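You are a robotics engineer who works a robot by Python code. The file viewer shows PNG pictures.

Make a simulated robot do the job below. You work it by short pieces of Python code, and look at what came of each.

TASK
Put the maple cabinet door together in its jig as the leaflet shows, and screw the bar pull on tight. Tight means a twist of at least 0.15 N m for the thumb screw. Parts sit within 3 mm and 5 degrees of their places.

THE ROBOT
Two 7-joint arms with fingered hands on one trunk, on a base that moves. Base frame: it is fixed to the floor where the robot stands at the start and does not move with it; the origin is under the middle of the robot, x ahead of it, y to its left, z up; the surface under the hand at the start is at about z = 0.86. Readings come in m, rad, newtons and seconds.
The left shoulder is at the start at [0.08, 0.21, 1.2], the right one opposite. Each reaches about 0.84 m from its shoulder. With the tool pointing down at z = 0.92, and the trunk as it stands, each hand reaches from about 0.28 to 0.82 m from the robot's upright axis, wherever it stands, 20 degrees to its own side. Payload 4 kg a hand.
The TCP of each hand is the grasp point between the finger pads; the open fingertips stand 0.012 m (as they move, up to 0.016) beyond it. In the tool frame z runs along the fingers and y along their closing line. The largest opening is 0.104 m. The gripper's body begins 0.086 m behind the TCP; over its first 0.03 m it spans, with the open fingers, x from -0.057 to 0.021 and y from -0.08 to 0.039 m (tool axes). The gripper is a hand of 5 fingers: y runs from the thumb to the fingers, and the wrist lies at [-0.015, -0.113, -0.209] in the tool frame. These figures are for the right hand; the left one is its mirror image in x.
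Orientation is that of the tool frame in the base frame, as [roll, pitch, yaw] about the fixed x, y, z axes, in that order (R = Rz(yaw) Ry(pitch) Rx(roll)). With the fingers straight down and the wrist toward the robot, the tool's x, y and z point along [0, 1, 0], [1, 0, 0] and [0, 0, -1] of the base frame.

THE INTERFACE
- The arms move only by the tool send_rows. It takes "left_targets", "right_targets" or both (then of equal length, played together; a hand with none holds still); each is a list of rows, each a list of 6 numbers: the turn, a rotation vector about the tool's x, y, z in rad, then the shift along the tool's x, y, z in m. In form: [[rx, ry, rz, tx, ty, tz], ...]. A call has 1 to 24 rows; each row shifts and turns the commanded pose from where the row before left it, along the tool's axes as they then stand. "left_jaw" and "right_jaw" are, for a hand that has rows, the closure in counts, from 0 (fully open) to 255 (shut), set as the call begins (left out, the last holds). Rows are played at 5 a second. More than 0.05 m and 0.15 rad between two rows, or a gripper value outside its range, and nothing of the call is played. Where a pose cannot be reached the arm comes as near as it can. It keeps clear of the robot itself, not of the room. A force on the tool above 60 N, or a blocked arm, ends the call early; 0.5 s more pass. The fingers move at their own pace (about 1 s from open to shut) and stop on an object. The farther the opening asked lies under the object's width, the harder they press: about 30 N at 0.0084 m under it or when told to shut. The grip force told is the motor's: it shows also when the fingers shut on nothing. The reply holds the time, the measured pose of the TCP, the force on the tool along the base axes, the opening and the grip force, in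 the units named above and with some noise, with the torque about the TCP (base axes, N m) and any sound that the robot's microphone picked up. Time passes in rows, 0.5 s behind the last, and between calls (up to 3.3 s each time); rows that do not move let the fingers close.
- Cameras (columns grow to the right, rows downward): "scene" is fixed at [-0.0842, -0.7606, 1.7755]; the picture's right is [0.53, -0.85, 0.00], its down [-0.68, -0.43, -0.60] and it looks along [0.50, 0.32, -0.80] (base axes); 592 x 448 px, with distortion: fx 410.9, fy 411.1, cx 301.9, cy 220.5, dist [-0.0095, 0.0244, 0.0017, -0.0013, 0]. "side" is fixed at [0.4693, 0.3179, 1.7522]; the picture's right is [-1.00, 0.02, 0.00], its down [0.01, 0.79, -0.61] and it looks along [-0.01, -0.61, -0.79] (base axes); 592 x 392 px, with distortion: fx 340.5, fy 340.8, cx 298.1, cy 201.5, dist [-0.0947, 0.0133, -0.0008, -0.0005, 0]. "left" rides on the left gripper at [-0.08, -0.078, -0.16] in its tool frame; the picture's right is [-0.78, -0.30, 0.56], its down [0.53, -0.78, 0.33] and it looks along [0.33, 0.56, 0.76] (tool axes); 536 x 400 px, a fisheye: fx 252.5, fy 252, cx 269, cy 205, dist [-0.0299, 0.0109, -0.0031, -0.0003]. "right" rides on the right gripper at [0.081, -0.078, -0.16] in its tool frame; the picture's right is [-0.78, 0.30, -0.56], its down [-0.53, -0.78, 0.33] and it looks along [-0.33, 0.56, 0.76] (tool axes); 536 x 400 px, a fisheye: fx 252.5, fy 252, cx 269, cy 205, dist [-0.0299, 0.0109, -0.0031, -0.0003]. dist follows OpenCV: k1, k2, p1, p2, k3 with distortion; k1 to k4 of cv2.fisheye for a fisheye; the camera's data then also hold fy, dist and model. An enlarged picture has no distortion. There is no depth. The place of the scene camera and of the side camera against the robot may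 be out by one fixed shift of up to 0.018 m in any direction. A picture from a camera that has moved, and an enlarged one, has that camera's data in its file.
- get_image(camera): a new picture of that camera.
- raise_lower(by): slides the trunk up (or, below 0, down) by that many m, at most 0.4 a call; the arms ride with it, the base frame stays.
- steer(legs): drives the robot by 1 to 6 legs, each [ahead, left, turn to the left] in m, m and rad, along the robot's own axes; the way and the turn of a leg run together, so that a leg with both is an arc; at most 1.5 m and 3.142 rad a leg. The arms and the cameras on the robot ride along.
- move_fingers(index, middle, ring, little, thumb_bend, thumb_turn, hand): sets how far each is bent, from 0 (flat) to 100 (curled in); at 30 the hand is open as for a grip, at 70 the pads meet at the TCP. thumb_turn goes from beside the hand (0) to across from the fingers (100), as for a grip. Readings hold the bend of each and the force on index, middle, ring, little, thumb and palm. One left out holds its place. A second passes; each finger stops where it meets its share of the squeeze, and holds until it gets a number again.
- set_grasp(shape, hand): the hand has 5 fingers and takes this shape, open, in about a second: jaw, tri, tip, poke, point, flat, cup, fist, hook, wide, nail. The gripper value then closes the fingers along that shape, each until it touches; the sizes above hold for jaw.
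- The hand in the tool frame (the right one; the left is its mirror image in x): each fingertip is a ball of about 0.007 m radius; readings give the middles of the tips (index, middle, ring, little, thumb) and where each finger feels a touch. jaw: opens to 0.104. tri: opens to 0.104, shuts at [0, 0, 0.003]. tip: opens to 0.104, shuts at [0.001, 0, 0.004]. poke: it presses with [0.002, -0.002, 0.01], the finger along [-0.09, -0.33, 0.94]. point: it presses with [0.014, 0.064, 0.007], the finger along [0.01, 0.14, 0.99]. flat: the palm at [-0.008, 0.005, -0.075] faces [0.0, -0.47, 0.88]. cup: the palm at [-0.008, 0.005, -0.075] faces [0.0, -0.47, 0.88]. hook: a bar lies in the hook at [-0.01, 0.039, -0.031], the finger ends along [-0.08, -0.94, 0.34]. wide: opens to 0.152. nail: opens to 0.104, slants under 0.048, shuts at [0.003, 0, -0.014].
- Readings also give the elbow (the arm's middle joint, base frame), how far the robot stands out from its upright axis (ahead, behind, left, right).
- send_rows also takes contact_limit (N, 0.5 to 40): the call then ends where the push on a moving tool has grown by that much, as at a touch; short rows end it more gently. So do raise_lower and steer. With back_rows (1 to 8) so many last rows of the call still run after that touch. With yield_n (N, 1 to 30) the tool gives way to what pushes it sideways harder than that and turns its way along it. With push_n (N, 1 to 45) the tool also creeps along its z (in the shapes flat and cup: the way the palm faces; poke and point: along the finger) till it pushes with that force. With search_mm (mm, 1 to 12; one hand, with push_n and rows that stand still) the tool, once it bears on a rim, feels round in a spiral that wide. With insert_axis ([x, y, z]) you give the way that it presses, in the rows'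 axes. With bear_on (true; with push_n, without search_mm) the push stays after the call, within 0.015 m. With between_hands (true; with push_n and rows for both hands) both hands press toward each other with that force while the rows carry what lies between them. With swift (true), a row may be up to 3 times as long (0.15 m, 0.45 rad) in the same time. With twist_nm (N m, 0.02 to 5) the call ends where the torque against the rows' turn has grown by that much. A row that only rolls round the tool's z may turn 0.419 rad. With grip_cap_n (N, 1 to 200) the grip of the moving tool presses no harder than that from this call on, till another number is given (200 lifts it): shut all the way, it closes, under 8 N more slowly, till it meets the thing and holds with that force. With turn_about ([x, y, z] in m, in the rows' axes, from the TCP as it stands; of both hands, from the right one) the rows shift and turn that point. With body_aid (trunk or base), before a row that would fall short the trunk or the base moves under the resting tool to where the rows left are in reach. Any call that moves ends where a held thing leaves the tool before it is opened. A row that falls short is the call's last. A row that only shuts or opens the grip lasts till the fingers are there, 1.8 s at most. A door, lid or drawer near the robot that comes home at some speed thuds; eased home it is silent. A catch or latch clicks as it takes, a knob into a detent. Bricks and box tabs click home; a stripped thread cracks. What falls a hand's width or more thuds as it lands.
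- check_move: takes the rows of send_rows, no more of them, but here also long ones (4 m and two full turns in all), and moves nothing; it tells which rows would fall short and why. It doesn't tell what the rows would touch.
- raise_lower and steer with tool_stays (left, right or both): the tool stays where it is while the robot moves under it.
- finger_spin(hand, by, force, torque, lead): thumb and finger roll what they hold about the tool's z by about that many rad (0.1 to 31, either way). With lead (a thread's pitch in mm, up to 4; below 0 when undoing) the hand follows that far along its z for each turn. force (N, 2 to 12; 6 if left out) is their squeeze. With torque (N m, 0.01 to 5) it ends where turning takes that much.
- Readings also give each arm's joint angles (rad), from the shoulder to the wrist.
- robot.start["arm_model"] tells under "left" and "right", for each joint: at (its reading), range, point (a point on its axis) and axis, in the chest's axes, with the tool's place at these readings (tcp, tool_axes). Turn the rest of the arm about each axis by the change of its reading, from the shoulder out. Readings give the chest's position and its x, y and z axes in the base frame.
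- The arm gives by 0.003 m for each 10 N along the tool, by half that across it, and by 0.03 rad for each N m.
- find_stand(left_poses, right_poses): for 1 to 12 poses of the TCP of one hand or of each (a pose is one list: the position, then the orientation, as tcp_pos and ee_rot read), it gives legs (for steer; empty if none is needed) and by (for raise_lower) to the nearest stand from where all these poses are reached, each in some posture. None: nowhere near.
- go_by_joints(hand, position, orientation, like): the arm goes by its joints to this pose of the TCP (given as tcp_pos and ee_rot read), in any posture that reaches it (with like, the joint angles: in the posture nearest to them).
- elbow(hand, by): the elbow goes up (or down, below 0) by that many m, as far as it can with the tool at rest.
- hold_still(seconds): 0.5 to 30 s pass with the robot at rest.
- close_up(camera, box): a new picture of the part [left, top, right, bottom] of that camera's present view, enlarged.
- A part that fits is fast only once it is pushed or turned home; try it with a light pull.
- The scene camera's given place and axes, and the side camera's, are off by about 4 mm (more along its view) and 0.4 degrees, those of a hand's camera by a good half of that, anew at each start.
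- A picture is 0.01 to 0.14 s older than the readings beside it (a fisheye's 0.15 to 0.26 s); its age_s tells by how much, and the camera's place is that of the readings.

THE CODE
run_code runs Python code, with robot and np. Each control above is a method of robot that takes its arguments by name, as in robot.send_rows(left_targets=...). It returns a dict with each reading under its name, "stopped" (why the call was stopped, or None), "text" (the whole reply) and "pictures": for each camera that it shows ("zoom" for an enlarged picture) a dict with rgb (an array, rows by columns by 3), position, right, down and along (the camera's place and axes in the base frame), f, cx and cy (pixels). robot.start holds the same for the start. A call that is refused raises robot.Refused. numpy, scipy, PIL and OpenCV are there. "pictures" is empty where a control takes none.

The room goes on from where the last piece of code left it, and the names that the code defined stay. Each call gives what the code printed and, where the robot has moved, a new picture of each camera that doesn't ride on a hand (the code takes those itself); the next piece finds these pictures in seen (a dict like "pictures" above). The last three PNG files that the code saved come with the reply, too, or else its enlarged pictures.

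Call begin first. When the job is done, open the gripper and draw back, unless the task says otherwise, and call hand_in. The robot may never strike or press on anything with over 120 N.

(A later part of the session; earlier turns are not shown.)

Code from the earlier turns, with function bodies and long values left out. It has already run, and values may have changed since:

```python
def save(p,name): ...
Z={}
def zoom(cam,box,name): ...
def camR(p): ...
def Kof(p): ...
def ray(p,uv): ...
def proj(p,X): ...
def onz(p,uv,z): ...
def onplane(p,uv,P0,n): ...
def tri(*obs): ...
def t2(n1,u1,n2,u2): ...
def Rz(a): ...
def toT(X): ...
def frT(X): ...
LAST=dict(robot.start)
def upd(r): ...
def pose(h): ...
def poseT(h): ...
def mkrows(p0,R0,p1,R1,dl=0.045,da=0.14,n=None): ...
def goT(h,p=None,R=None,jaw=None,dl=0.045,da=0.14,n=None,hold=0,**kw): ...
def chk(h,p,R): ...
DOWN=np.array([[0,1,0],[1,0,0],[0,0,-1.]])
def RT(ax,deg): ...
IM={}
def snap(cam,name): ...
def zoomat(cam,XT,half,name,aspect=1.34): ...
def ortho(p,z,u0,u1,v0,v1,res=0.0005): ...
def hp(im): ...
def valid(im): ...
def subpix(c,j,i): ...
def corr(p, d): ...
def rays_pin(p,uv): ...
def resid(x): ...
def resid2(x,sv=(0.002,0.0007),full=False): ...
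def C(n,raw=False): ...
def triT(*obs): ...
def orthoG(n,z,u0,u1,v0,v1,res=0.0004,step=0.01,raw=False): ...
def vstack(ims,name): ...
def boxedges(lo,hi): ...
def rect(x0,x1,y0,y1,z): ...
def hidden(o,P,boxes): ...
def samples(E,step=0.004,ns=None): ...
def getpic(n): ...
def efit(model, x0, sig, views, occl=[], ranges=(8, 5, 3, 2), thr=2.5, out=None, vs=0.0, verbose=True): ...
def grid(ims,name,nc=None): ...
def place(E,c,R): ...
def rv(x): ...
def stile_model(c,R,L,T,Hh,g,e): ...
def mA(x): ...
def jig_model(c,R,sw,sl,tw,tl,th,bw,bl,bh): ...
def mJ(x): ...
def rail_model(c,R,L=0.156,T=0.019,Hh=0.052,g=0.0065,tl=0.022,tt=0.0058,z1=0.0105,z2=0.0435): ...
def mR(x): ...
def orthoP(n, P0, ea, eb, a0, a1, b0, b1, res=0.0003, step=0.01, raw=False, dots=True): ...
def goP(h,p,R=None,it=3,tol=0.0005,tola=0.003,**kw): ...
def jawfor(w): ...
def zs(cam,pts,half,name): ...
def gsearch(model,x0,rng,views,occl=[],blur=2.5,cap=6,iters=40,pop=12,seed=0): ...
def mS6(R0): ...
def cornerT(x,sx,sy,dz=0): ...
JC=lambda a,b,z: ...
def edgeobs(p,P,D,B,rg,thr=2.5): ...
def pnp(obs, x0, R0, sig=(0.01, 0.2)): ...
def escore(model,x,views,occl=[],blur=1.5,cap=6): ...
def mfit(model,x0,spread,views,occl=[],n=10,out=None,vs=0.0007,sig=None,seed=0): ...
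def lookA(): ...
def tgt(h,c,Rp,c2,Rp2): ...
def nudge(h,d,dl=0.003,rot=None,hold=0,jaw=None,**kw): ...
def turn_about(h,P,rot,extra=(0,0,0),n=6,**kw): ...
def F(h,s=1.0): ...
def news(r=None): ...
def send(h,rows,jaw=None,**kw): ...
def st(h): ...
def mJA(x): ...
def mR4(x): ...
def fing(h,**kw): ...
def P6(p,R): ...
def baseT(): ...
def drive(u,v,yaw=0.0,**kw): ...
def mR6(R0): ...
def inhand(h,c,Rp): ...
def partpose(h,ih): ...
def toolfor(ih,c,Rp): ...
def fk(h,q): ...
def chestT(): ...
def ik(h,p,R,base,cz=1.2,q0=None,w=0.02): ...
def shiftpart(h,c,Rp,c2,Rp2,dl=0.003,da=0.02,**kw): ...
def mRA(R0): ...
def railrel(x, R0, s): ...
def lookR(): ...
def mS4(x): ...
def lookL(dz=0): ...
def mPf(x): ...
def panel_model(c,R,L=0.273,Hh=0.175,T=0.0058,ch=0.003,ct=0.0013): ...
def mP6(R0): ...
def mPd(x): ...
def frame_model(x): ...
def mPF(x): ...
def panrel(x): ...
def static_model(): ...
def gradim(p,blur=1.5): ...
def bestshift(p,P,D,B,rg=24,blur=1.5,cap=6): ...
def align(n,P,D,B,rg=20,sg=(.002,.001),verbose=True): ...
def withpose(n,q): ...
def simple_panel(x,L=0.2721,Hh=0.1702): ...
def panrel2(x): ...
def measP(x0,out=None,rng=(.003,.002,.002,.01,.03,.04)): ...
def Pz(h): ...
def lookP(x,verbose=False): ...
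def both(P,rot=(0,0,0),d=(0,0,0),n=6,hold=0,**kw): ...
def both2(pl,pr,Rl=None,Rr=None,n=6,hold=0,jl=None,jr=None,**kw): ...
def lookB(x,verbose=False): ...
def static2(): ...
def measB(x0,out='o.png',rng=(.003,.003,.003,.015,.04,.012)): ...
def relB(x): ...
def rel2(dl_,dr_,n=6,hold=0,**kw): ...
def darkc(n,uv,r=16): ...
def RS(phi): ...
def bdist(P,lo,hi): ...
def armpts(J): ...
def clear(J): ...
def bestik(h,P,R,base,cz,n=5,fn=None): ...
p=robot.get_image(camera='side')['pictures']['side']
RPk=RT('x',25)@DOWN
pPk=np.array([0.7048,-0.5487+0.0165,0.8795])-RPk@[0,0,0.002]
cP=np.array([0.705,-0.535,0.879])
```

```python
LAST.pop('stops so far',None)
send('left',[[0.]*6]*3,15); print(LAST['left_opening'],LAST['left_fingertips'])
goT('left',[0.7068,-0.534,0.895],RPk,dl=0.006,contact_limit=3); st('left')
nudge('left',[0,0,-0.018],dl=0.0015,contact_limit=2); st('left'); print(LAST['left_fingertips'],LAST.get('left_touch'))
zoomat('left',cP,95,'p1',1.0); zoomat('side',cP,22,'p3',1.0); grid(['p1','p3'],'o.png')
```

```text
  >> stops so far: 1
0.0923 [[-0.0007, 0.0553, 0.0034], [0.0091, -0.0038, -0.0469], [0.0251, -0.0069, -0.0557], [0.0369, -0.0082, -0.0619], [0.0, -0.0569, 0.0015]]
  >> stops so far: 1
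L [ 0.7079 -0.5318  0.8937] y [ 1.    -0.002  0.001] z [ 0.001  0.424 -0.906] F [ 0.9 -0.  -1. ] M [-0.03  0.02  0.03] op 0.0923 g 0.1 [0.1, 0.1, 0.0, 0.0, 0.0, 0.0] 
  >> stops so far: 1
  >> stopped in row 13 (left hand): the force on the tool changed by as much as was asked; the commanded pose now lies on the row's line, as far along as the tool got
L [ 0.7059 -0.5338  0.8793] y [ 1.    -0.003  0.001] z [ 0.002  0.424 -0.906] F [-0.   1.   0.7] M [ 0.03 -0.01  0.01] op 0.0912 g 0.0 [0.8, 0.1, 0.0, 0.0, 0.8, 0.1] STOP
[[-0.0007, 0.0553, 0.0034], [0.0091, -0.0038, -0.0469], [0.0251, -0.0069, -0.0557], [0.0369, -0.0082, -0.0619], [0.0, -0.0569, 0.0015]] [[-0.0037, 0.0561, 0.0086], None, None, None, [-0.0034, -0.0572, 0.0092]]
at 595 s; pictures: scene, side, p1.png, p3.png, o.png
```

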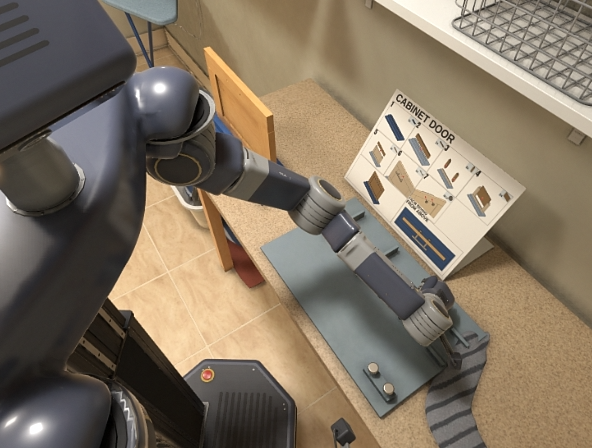

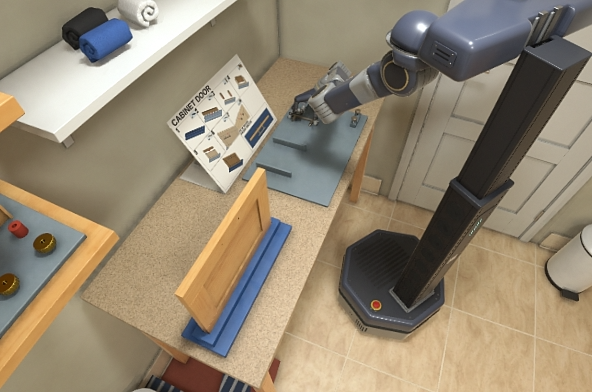

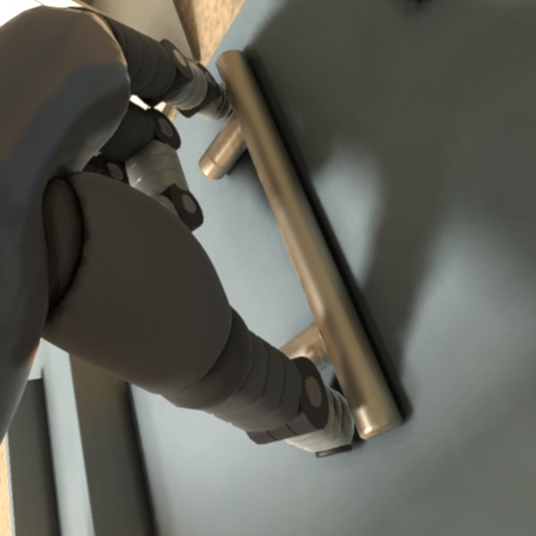

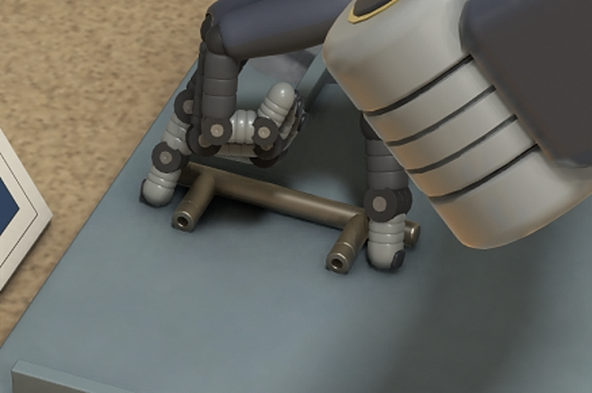

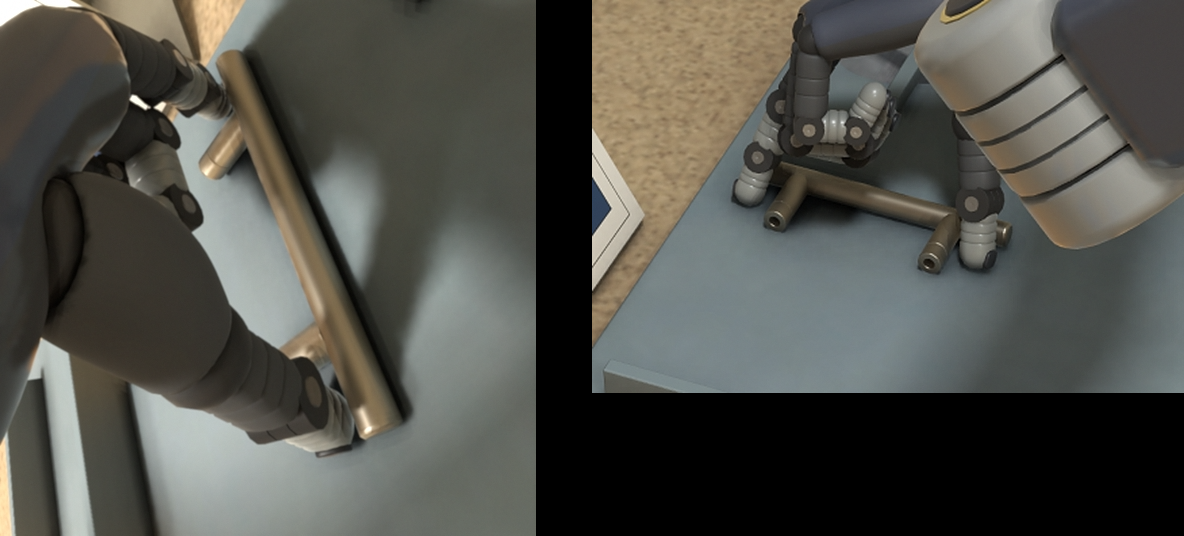

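```python
def news(r=None):
    r=r or LAST
    for l in r['text'].split('\n'):
        if not any(l.startswith(k) for k in('time','left_','right_','trunk','robot x','stands','chest','left joints','right joints','stops so far')): print('  >>',l)
nudge('left',[0,0,0.0008]); 
send('left',[[0.]*6]*6,255,grip_cap_n=14); st('left'); print(LAST['left_fingertips'],LAST.get('left_touch'))
zoomat('left',cP,95,'p1',1.0); zoomat('side',cP,22,'p3',1.0)
nudge('left',[0,0,0.03],dl=0.005,hold=2); st('left'); print(LAST['left_fingertips'],LAST.get('left_touch'))
zoomat('left',cP+[0,0,0.03],95,'p4',1.0); zoomat('side',cP+[0,0,0.03],22,'p5',1.0); grid(['p1','p3','p4','p5'],'o.png')
```

```text
L [ 0.706  -0.5333  0.8819] y [ 1.    -0.004  0.001] z [ 0.003  0.424 -0.906] F [-1.1  0.   4.6] M [-0.01  0.04 -0.02] op 0.0879 g 14.6 [11.7, 0.0, 0.0, 0.0, 12.0, 0.0] 
[[0.001, 0.0476, 0.0044], [0.0092, -0.0039, -0.0574], [0.0256, -0.0056, -0.0653], [0.0368, -0.0064, -0.0704], [0.0009, -0.0478, 0.0031]] [[0.0001, 0.0438, 0.0055], None, None, None, [0.0004, -0.0435, 0.0052]]
  >> stopped in row 6 (left hand): the held thing left the tool; the commanded pose is now the measured one
L [ 0.7076 -0.532   0.8957] y [ 1.    -0.004  0.   ] z [ 0.002  0.424 -0.906] F [-0.9 -0.6 -0.4] M [-0.    0.03  0.  ] op 0.02 g 0.0 [0.1, 0.0, 0.0, 0.0, 0.1, 0.0] STOP
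[[0.0002, 0.0133, 0.0035], [0.0094, -0.0043, -0.0479], [0.0257, -0.0074, -0.056], [0.036, -0.0086, -0.063], [-0.0004, -0.0202, 0.0028]] [[0.0001, 0.0438, 0.0055], None, None, None, [0.0004, -0.0435, 0.0052]]
at 601 s; pictures: scene, side, p4.png, p5.png, o.png
```

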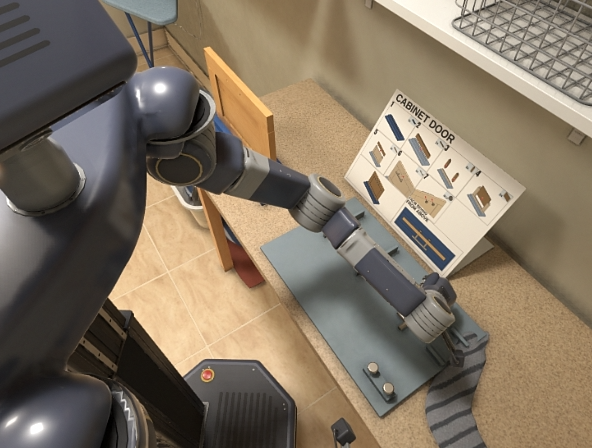

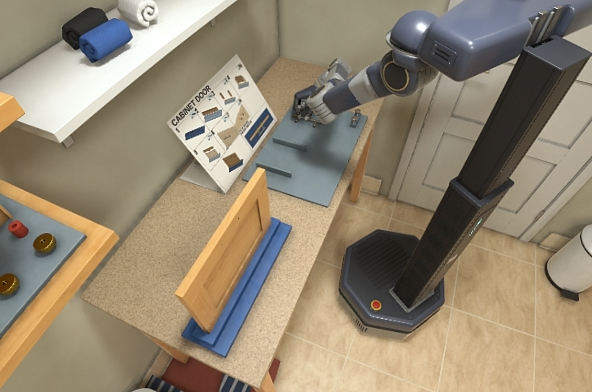

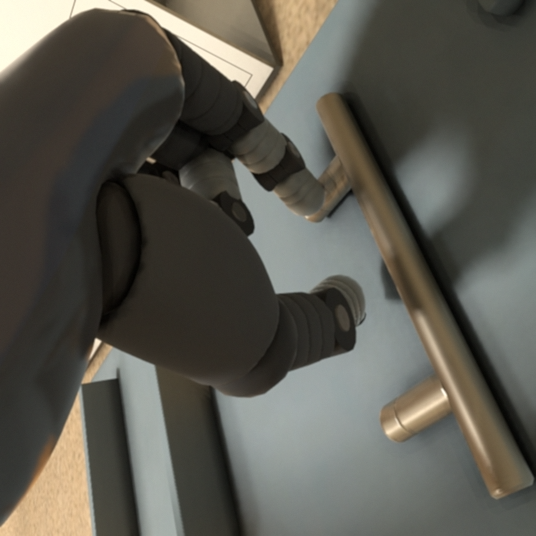

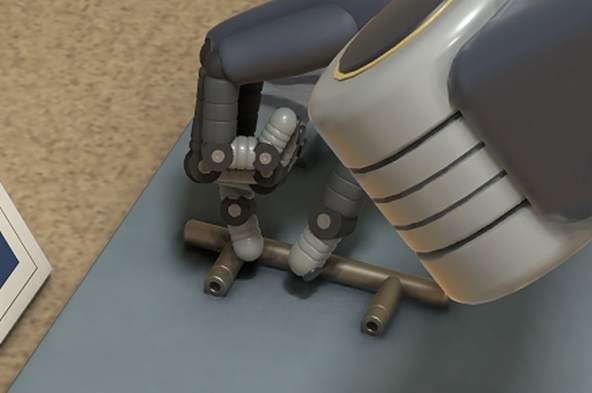

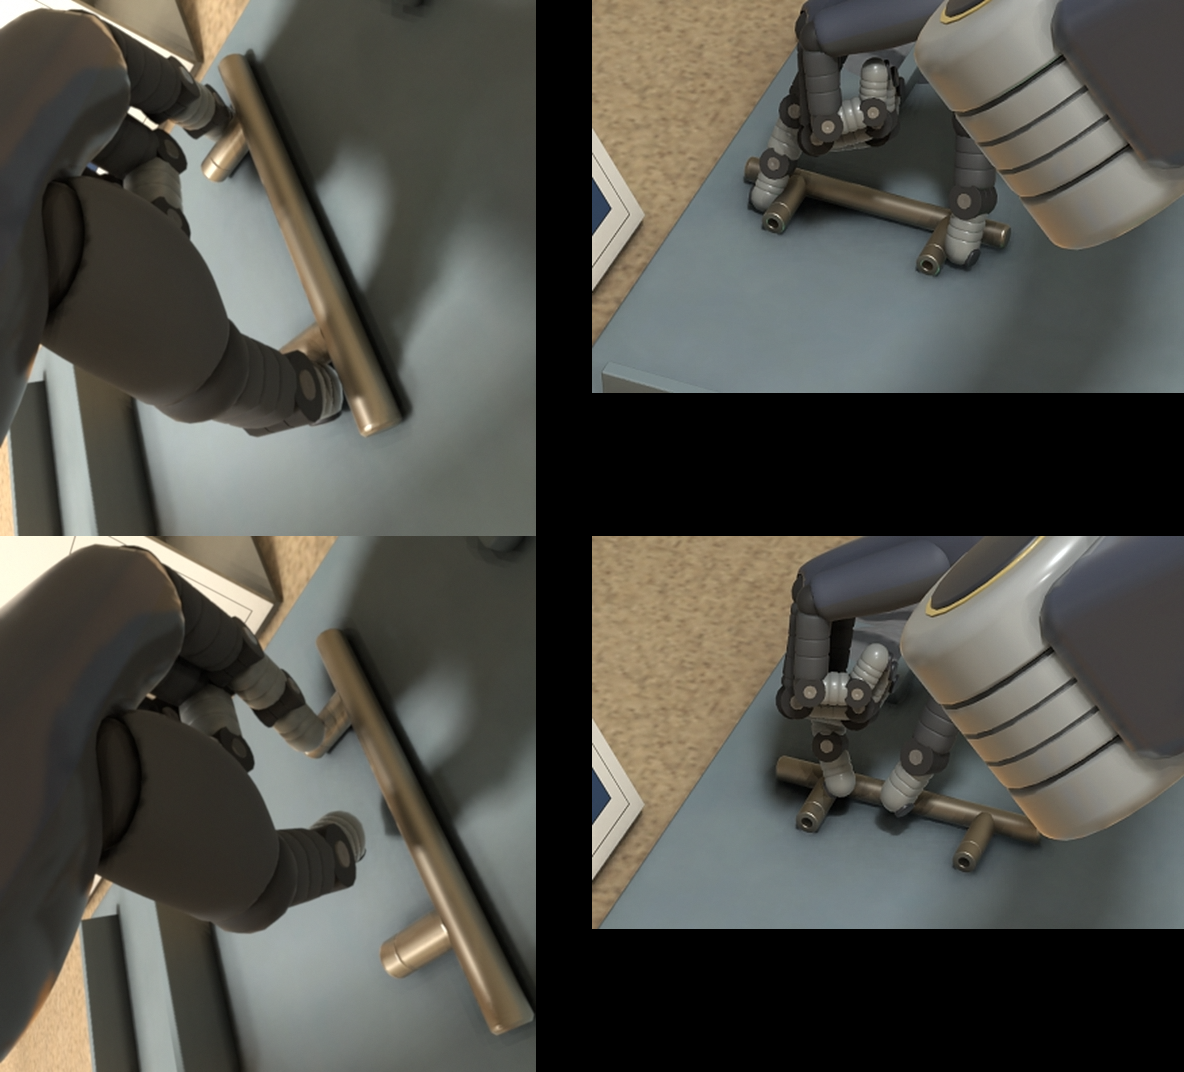

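```python
nudge('left',[0,0,0.05],dl=0.01)
goT('left',[0.55,-0.45,1.1],RT('z',-34)@DOWN,dl=0.03,da=0.1)
goT('right',poseT('right')[0]+[0,0,0.07],dl=0.03)
print(toT(LAST['left_elbow']),LAST['stands out'])
# tuck the left hand nearer before turning back
b=baseT(); goT('left',np.r_[(Rz(b[2])@[0.36,0.12,0])[:2]+b[:2],1.15],Rz(b[2])@DOWN,dl=0.03); print(toT(LAST['left_elbow']),LAST['stands out'])
```

```text
[ 0.4952 -0.1354  1.1275] [0.486, 0.27, 0.459, 0.566]
[ 0.5794 -0.1969  1.1952] [0.486, 0.27, 0.462, 0.566]
at 610 s; pictures: scene, side
```

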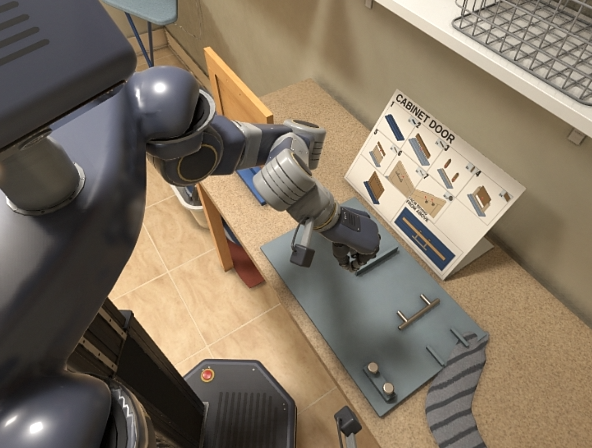

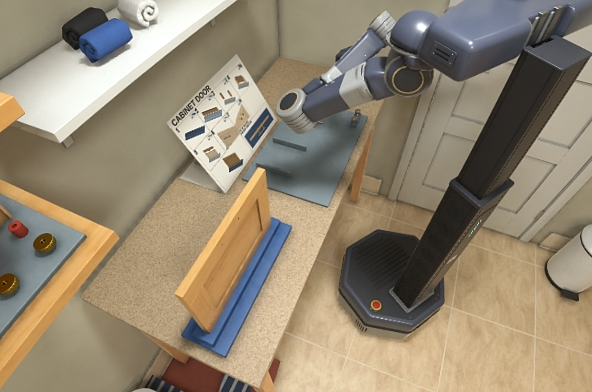

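```python
drive(0.09,-0.37,-0.593); drive(0.09,-0.37,0.05); drive(0.19,-0.36,0.05)
print(toT(LAST['left_elbow']),toT(LAST['right_elbow'])); st('left'); st('right')
upd(robot.set_grasp(shape='tri',hand='right')); upd(robot.set_grasp(shape='tri',hand='left'))
RRk=RT('z',90)@DOWN
print(chk('right',[0.69,-0.548,0.95],RRk)['text'])
zoomat('scene',cP,32,'p2',1.0); zoomat('side',cP,22,'p3',1.0)
grid([orthoG(n,0.877,0.61,0.78,-0.585,-0.495,res=0.00025) for n in('p2','p3')],'o2.png')
```

```text
base [ 0.0933 -0.3701 -0.5901]
base [ 0.0889 -0.3677  0.0469]
base [ 0.1914 -0.3605  0.0539]
[0.4246 0.0406 1.1949] [ 0.3424 -0.8492  1.2708]
L [ 0.5391 -0.2204  1.1516] y [ 0.999  0.053 -0.001] z [-0.001 -0.    -1.   ] F [-1.4  0.8  0.2] M [-0.02  0.   -0.02] op 0.0 g 14.3 [0.0, 0.1, 0.0, 0.1, 0.0, 0.0] 
R [ 0.6182 -0.5703  1.0691] y [0.998 0.06  0.002] z [ 0.001  0.004 -1.   ] F [-0.2  0.2 -0.1] M [ 0.01 -0.04  0.03] op 0.0913 g 0.0 [0.0, 0.1, 0.1, 0.0, 0.1, 0.0] 
every row is in reach
right fingertips at the last pose, as now bent (base frame): [[0.416, -0.73, 0.946], [0.434, -0.735, 0.946], [0.421, -0.801, 1.006], [0.431, -0.808, 1.011], [0.377, -0.838, 0.948]]
at 620 s; pictures: scene, side, p2.png, p3.png, o2.png
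```

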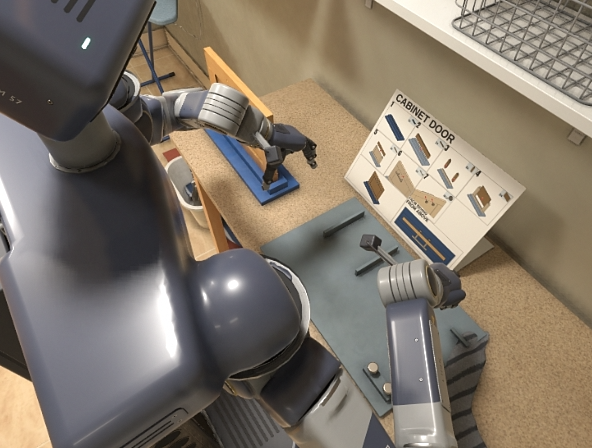

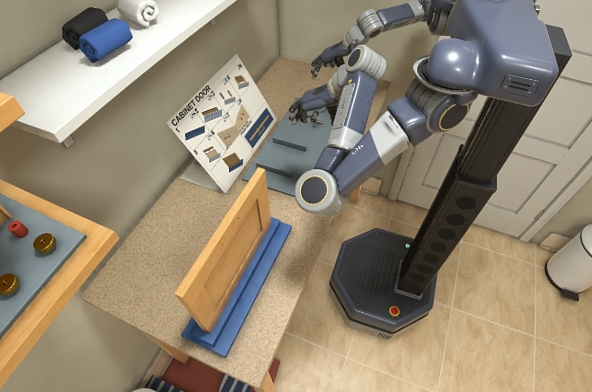

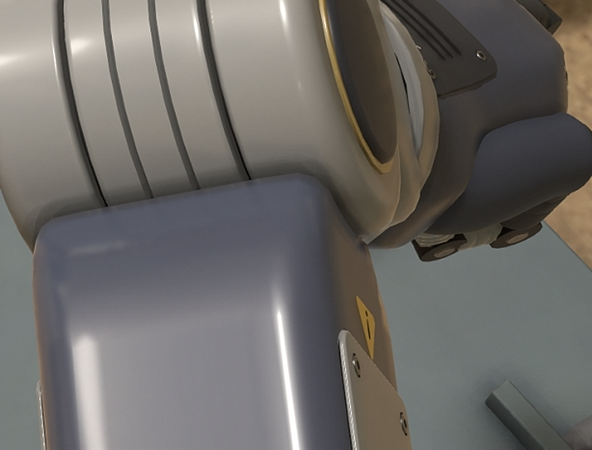

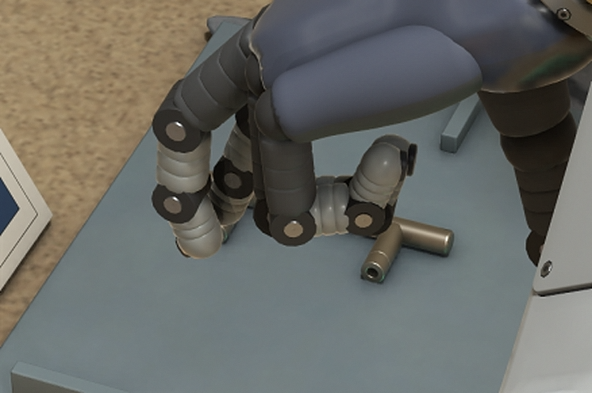

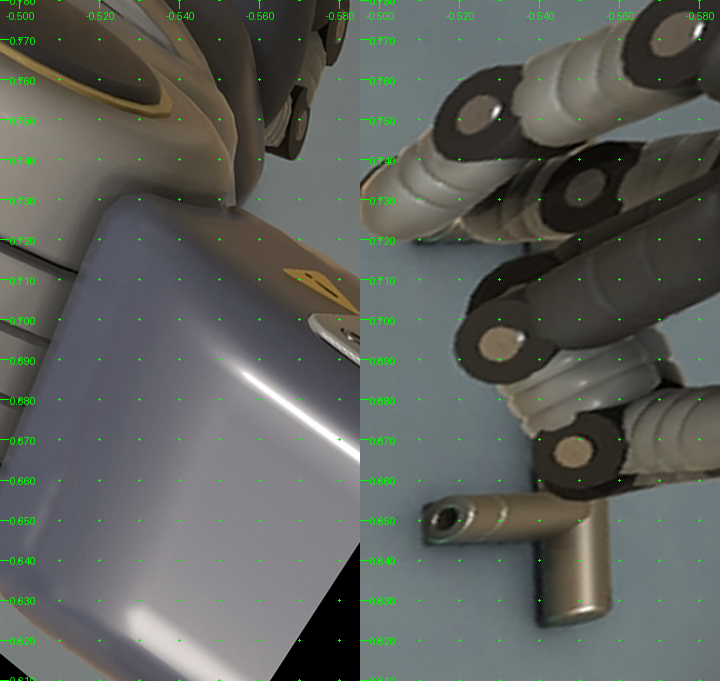

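```python
goT('right',[0.66,-0.548,1.02],RRk,dl=0.03,da=0.12,jaw=170); print(toT(LAST['right_elbow']))
goT('right',[0.70,-0.548,0.93],RRk,dl=0.015,contact_limit=4); st('right'); print(toT(LAST['right_elbow']),LAST['right_fingertips'])
cP=np.array([0.689,-0.535,0.877])
zoomat('right',cP,90,'p1',1.0); zoomat('scene',cP,32,'p2',1.0); zoomat('side',cP,22,'p3',1.0)
grid(['p1','p2','p3'],'o.png')
grid([orthoG(n,0.877,0.61,0.78,-0.585,-0.495,res=0.00025) for n in('p1','p2','p3')],'o2.png')
```

```text
[ 0.4189 -0.8209  1.285 ]
R [ 0.7003 -0.5476  0.9307] y [-0.005  1.    -0.002] z [ 0.002 -0.002 -1.   ] F [ 0.5 -1.   0. ] M [ 0.   -0.01  0.02] op 0.0348 g 0.1 [0.0, 0.1, 0.1, 0.1, 0.0, 0.1] 
[ 0.4511 -0.7763  1.233 ] [[0.0077, 0.0236, 0.004], [-0.0092, 0.0235, 0.0037], [-0.0244, -0.0076, -0.0553], [-0.0358, -0.0082, -0.0607], [0.0007, -0.0258, 0.0026]]
at 630 s; pictures: scene, side, p3.png, o.png, o2.png
```

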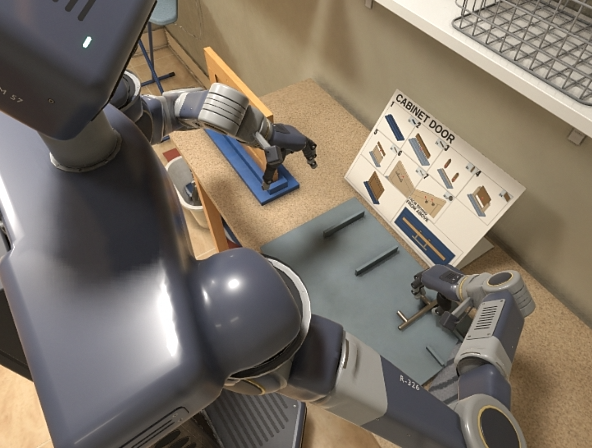

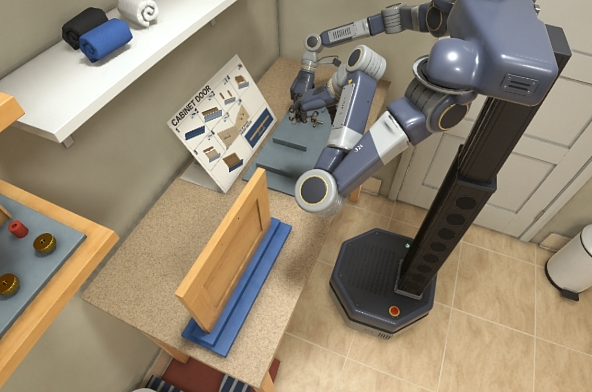

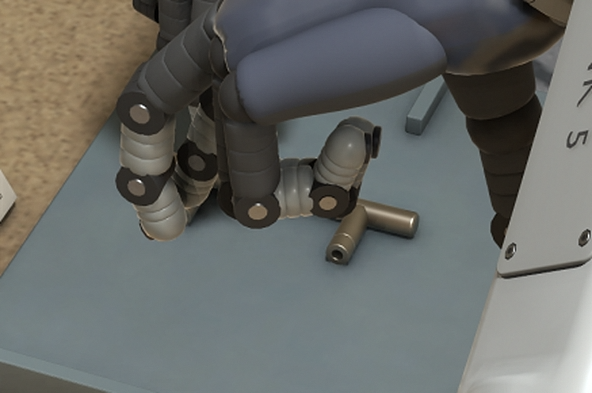

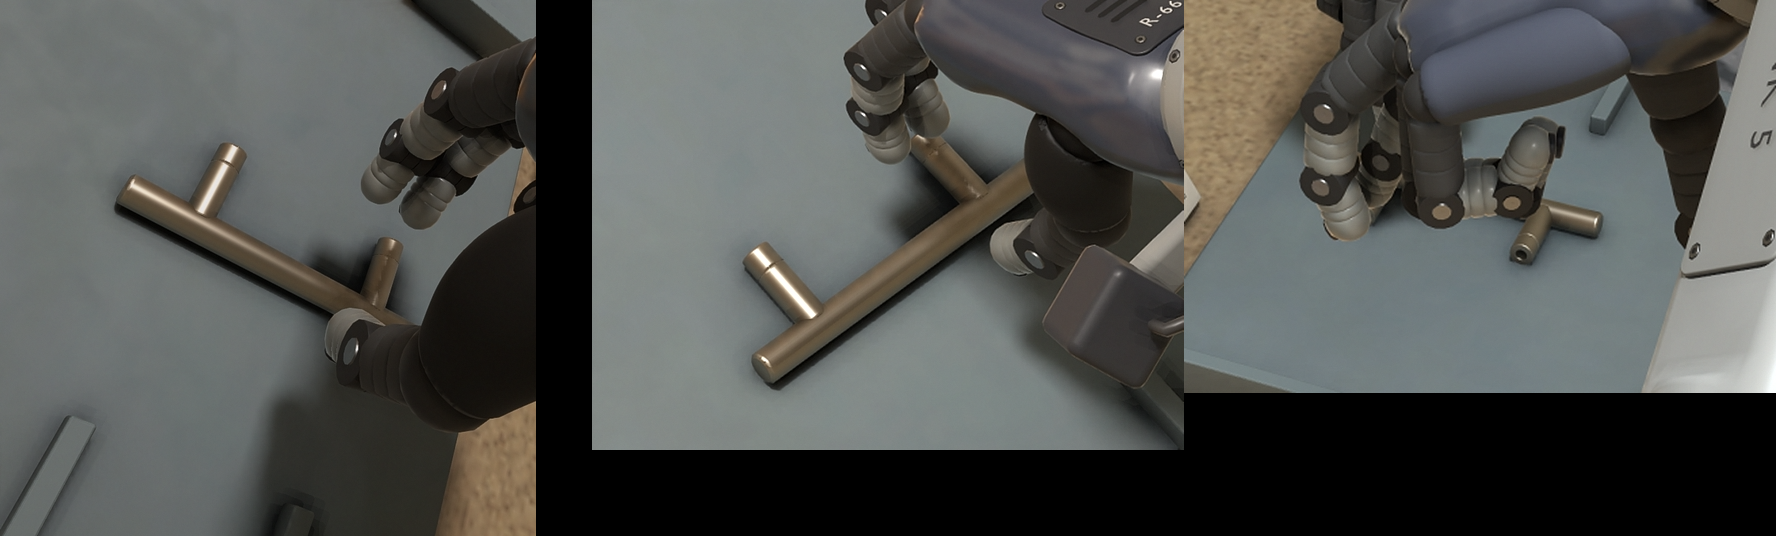

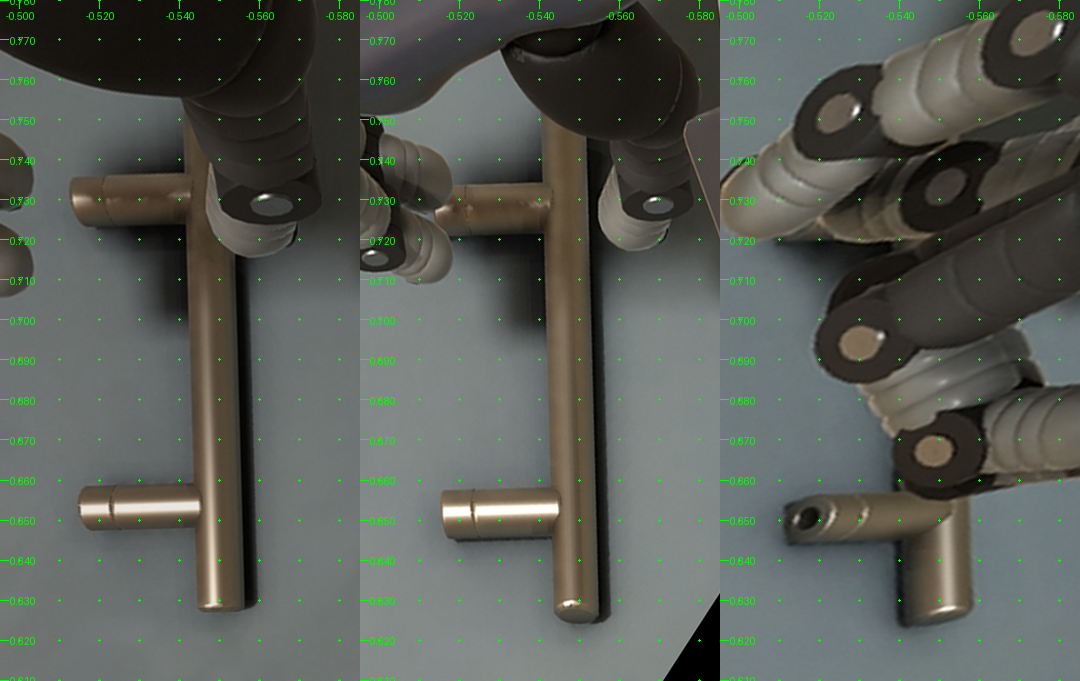

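```python
RRk2=Rz(0.026)@RRk
goT('right',[0.702,-0.5483,0.895],RRk2,dl=0.008,jaw=190,contact_limit=3); st('right')
nudge('right',[0,0,-0.02],dl=0.0015,contact_limit=2); st('right'); print(LAST['right_fingertips'],LAST.get('right_touch'))
send('right',[[0.]*6]*8,255,grip_cap_n=8,push_n=3); st('right'); print(LAST['right_fingertips'],LAST.get('right_touch'))
nudge('right',[0,0,0.016],dl=0.004,hold=3); st('right'); print(LAST['right_fingertips'],LAST.get('right_touch'))
zoomat('right',cP+[0,0,0.016],90,'p1',1.0); zoomat('scene',cP,32,'p2',1.0); grid(['p1','p2'],'o.png')
```

```text
R [ 0.7022 -0.5477  0.8935] y [-0.023  1.    -0.002] z [ 0.    -0.002 -1.   ] F [ 0.1 -0.4  0. ] M [-0.01  0.02 -0.01] op 0.0271 g 0.2 [0.0, 0.0, 0.0, 0.1, 0.1, 0.1] 
  >> stopped in row 10 (right hand): the force on the tool changed by as much as was asked; the commanded pose now lies on the row's line, as far along as the tool got
R [ 0.7025 -0.548   0.884 ] y [-0.023  1.    -0.004] z [ 0.    -0.004 -1.   ] F [-0.4 -0.8  1.8] M [ 0.   -0.01 -0.04] op 0.0271 g 0.1 [0.1, 0.0, 0.0, 0.1, 1.1, 0.0] STOP
[[0.0083, 0.0197, 0.0044], [-0.0092, 0.0195, 0.0038], [-0.0244, -0.0076, -0.0553], [-0.0358, -0.0082, -0.0607], [0.0011, -0.0216, 0.0031]] [None, None, None, None, [0.0038, -0.0238, 0.0117]]
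R [ 0.7025 -0.548   0.8839] y [-0.023  1.    -0.002] z [ 0.    -0.002 -1.   ] F [0.6 0.3 2.2] M [ 0.03  0.03 -0.02] op 0.0065 g 7.8 [2.9, 3.7, 0.0, 0.1, 6.4, 0.0] 
[[0.0084, 0.0101, 0.0038], [-0.0081, 0.0094, 0.0037], [-0.0251, -0.0054, -0.064], [-0.0379, -0.006, -0.0693], [0.0001, -0.0112, 0.0036]] [[0.0091, 0.0054, 0.0064], [-0.0085, 0.004, 0.0054], None, None, [0.0008, -0.0063, 0.0044]]
  >> stopped in row 6 (right hand): the held thing left the tool; the commanded pose is now the measured one
R [ 0.7007 -0.5484  0.8946] y [-0.023  1.    -0.002] z [ 0.    -0.002 -1.   ] F [ 1.1 -0.3 -0.1] M [ 0.02  0.03 -0.03] op 0.0 g 7.7 [0.0, 0.1, 0.1, 0.0, 0.0, 0.0] STOP
[[0.0094, 0.0039, 0.0043], [-0.0084, 0.0053, 0.0037], [-0.0256, -0.007, -0.0546], [-0.0375, -0.0083, -0.0621], [0.0004, -0.0059, 0.003]] [[0.0091, 0.0054, 0.0064], [-0.0085, 0.004, 0.0054], None, None, [0.0008, -0.0063, 0.0044]]
at 642 s; pictures: scene, side, p1.png, p2.png, o.png
```

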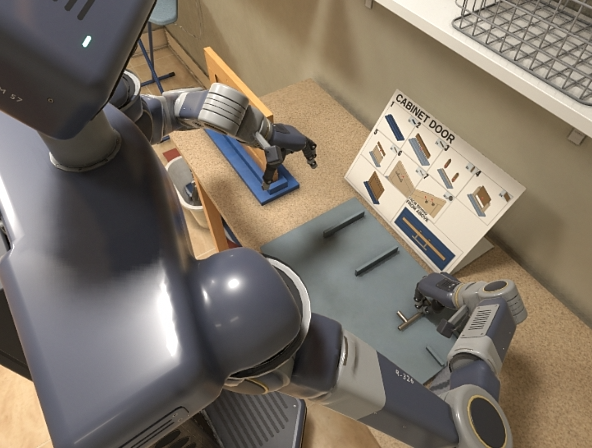

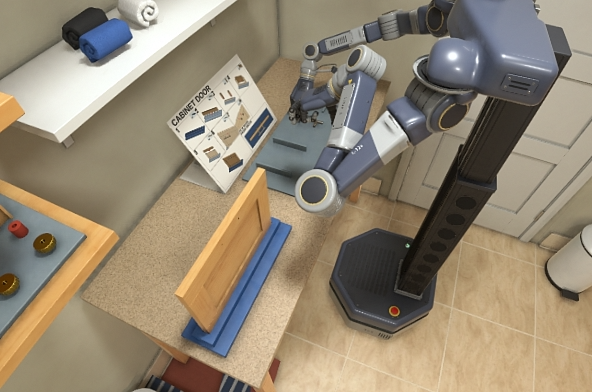

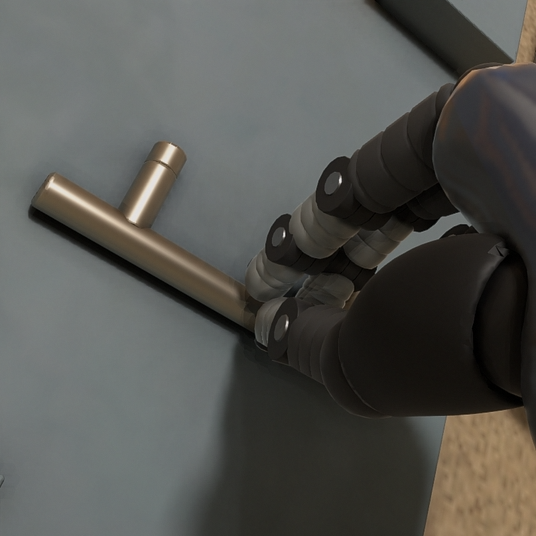

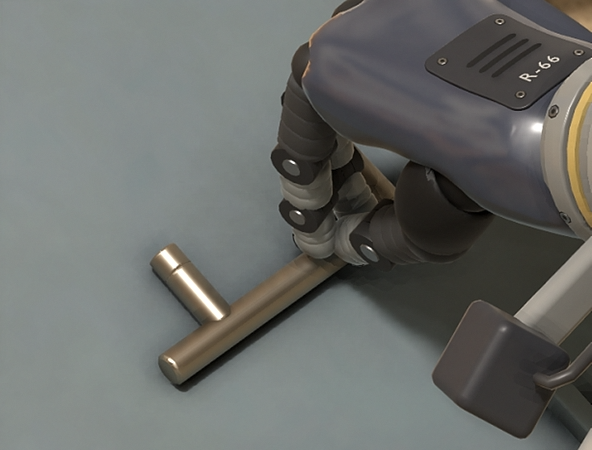

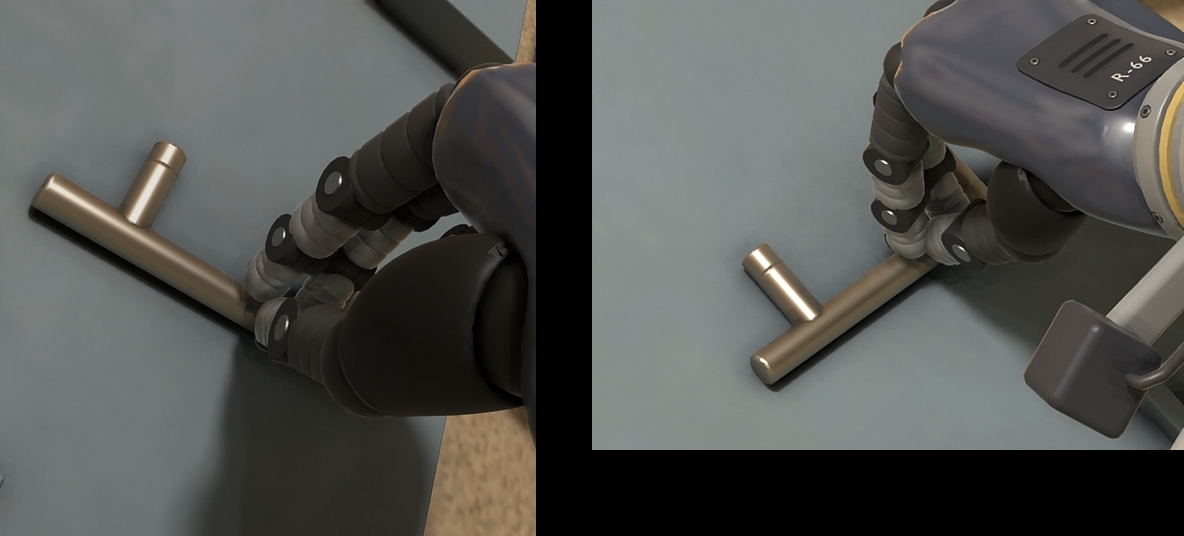

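```python
nudge('right',[0,0,0.04],dl=0.01)
upd(robot.set_grasp(shape='nail',hand='right')); print(LAST['right_fingertips'],LAST['right_opening'])
for j in(150,185,200):
    send('right',[[0.]*6]*4,j,grip_cap_n=5); print(j,LAST['right_fingertips'],LAST['right_opening'],LAST['right_bend'])
st('right')
zoomat('right',cP+[0,0,0.01],90,'p1',1.0); zoomat('scene',cP+[0,0,0.03],32,'p2',1.0); grid(['p1','p2'],'o.png')
grid([orthoG(n,0.877,0.61,0.78,-0.585,-0.495,res=0.00025) for n in('p1','p2')],'o2.png')
```

```text
[[0.0005, 0.0567, 0.0024], [-0.0096, -0.0054, -0.0444], [-0.0246, -0.0073, -0.0579], [-0.0368, -0.0071, -0.0664], [0.0003, -0.0567, 0.0019]] 0.0935
150 [[0.0006, 0.0288, -0.0145], [-0.0083, -0.0041, -0.0467], [-0.0249, -0.0071, -0.0568], [-0.0354, -0.008, -0.0617], [0.0014, -0.0289, -0.0149]] 0.0433 [63.0, 93.0, 95.0, 96.0, 41.0, 100.0]
185 [[0.0027, 0.0218, -0.014], [-0.0083, -0.0041, -0.0467], [-0.0253, -0.0063, -0.0546], [-0.0354, -0.008, -0.0617], [0.0021, -0.0227, -0.0154]] 0.0287 [71.0, 93.0, 95.0, 96.0, 50.0, 100.0]
200 [[0.0023, 0.0185, -0.0143], [-0.0083, -0.0041, -0.0467], [-0.0253, -0.0063, -0.0546], [-0.0368, -0.0075, -0.0618], [0.0025, -0.019, -0.0147]] 0.0234 [72.0, 93.0, 95.0, 96.0, 50.0, 100.0]
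R [ 0.7017 -0.5479  0.9335] y [-0.023  1.    -0.002] z [ 0.    -0.002 -1.   ] F [-0.9 -0.3 -0.7] M [-0.    0.01 -0.03] op 0.0234 g 0.0 [0.0, 0.0, 0.0, 0.0, 0.0, 0.0]
at 651 s; pictures: scene, side, p2.png, o.png, o2.png
```

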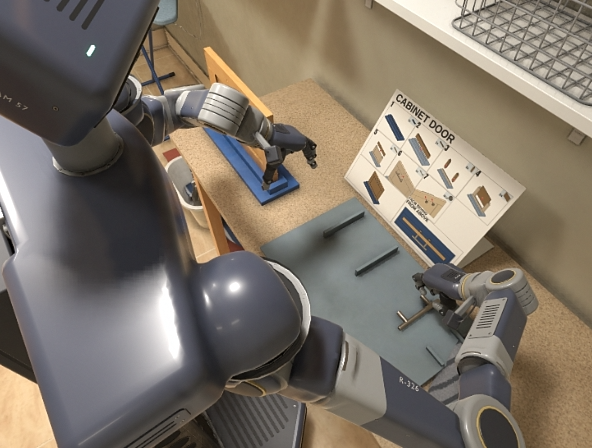

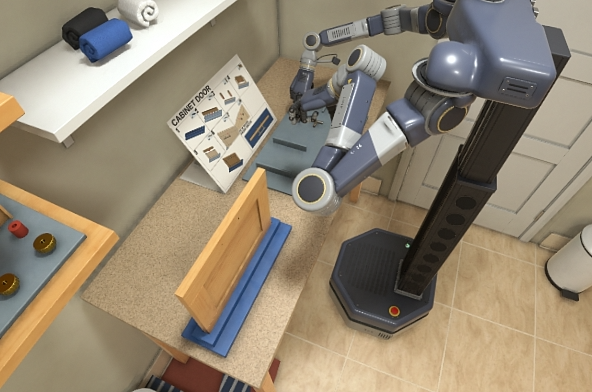

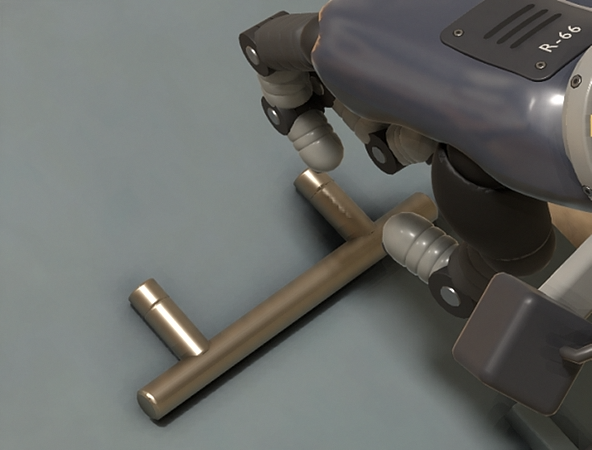

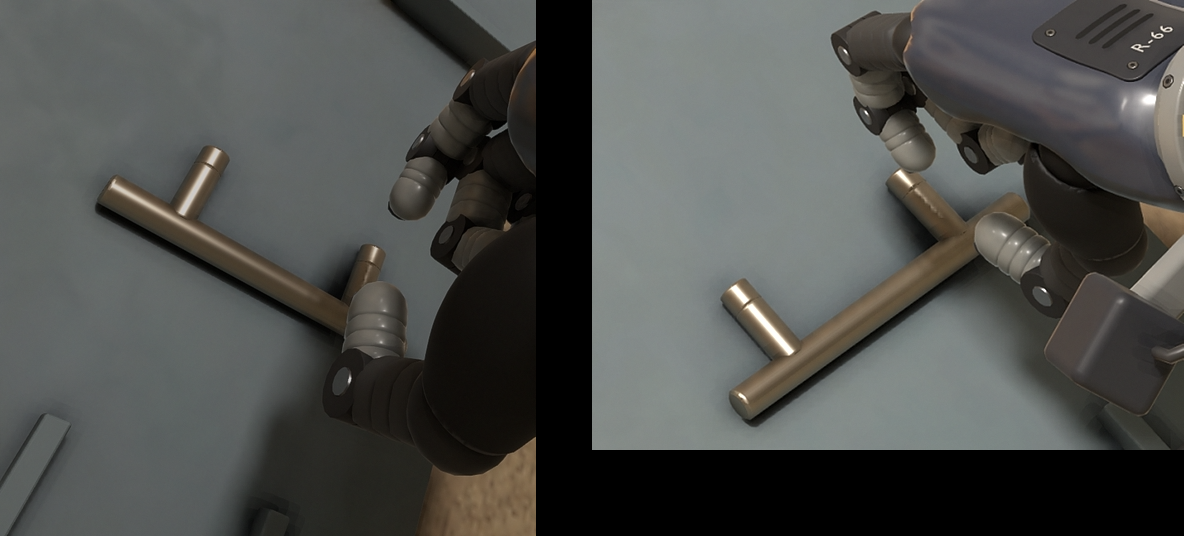

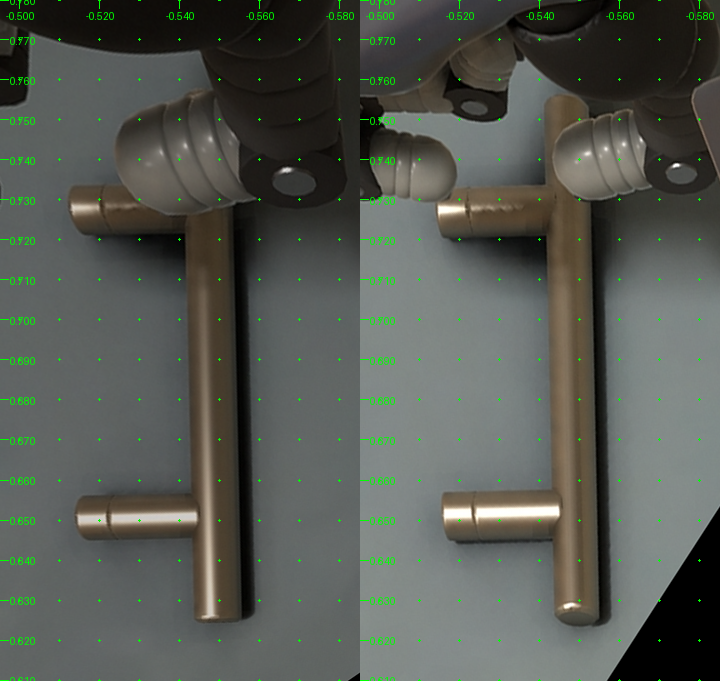

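```python
goT('right',[0.692,-0.5484,0.90],RRk2,dl=0.012); goT('right',[0.692,-0.5484,0.877],RRk2,dl=0.005,contact_limit=3); st('right')
nudge('right',[0,0,-0.018],dl=0.0015,contact_limit=2); st('right'); print(LAST['right_fingertips'],LAST.get('right_touch'))
send('right',[[0.]*6]*8,255,grip_cap_n=7,push_n=3); st('right'); print(LAST['right_fingertips'],LAST.get('right_touch'))
nudge('right',[0,0,0.016],dl=0.004,hold=3); st('right'); print(LAST['right_fingertips'],LAST.get('right_touch'))
zoomat('right',cP+[0,0,0.016],90,'p1',1.0); zoomat('scene',cP,32,'p2',1.0); grid(['p1','p2'],'o.png')
```

```text
R [ 0.6915 -0.5486  0.8777] y [-0.024  1.    -0.002] z [ 0.    -0.002 -1.   ] F [-0.2 -0.1 -0.3] M [ 0.04 -0.01  0.02] op 0.0234 g 0.0 [0.0, 0.0, 0.0, 0.0, 0.0, 0.1] 
  >> stopped in row 12 (right hand): the force on the tool changed by as much as was asked; the commanded pose now lies on the row's line, as far along as the tool got
R [ 0.692  -0.5491  0.8652] y [-0.023  1.    -0.001] z [ 0.    -0.001 -1.   ] F [-0.2 -0.1  2.1] M [0.04 0.02 0.  ] op 0.0226 g 0.1 [2.0, 0.1, 0.0, 0.0, 0.0, 0.1] STOP
[[0.0033, 0.0185, -0.0129], [-0.0083, -0.0041, -0.0467], [-0.0253, -0.0063, -0.0546], [-0.0368, -0.0075, -0.0618], [0.0027, -0.0192, -0.0154]] [[0.0058, 0.0136, -0.0069], None, None, None, None]
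R [ 0.6917 -0.5492  0.8649] y [-0.02   1.     0.001] z [ 0.001  0.001 -1.   ] F [-0.2  0.2  3.6] M [-0.   -0.01 -0.03] op 0.0067 g 6.7 [8.0, 0.0, 0.0, 0.1, 5.8, 0.1] 
[[0.0043, 0.0087, -0.0144], [-0.0091, -0.0042, -0.0588], [-0.0257, -0.005, -0.065], [-0.0369, -0.0057, -0.0695], [0.0023, -0.0115, -0.0163]] [[0.0045, 0.006, -0.012], None, None, None, [0.002, -0.0069, -0.014]]
R [ 0.693  -0.5483  0.8795] y [-0.023  1.    -0.003] z [ 0.    -0.003 -1.   ] F [-0.3  0.5 -0.4] M [-0.02  0.    0.02] op 0.0048 g 6.8 [6.0, 0.0, 0.0, 0.0, 5.7, 0.0] 
[[0.0044, 0.009, -0.0132], [-0.0091, -0.0042, -0.0588], [-0.0248, -0.004, -0.0658], [-0.0365, -0.0065, -0.0715], [0.0022, -0.0115, -0.0147]] [[0.0004, 0.0035, -0.0094], None, None, None, [0.0014, -0.0071, -0.0102]]
at 663 s; pictures: scene, side, p1.png, p2.png, o.png
```

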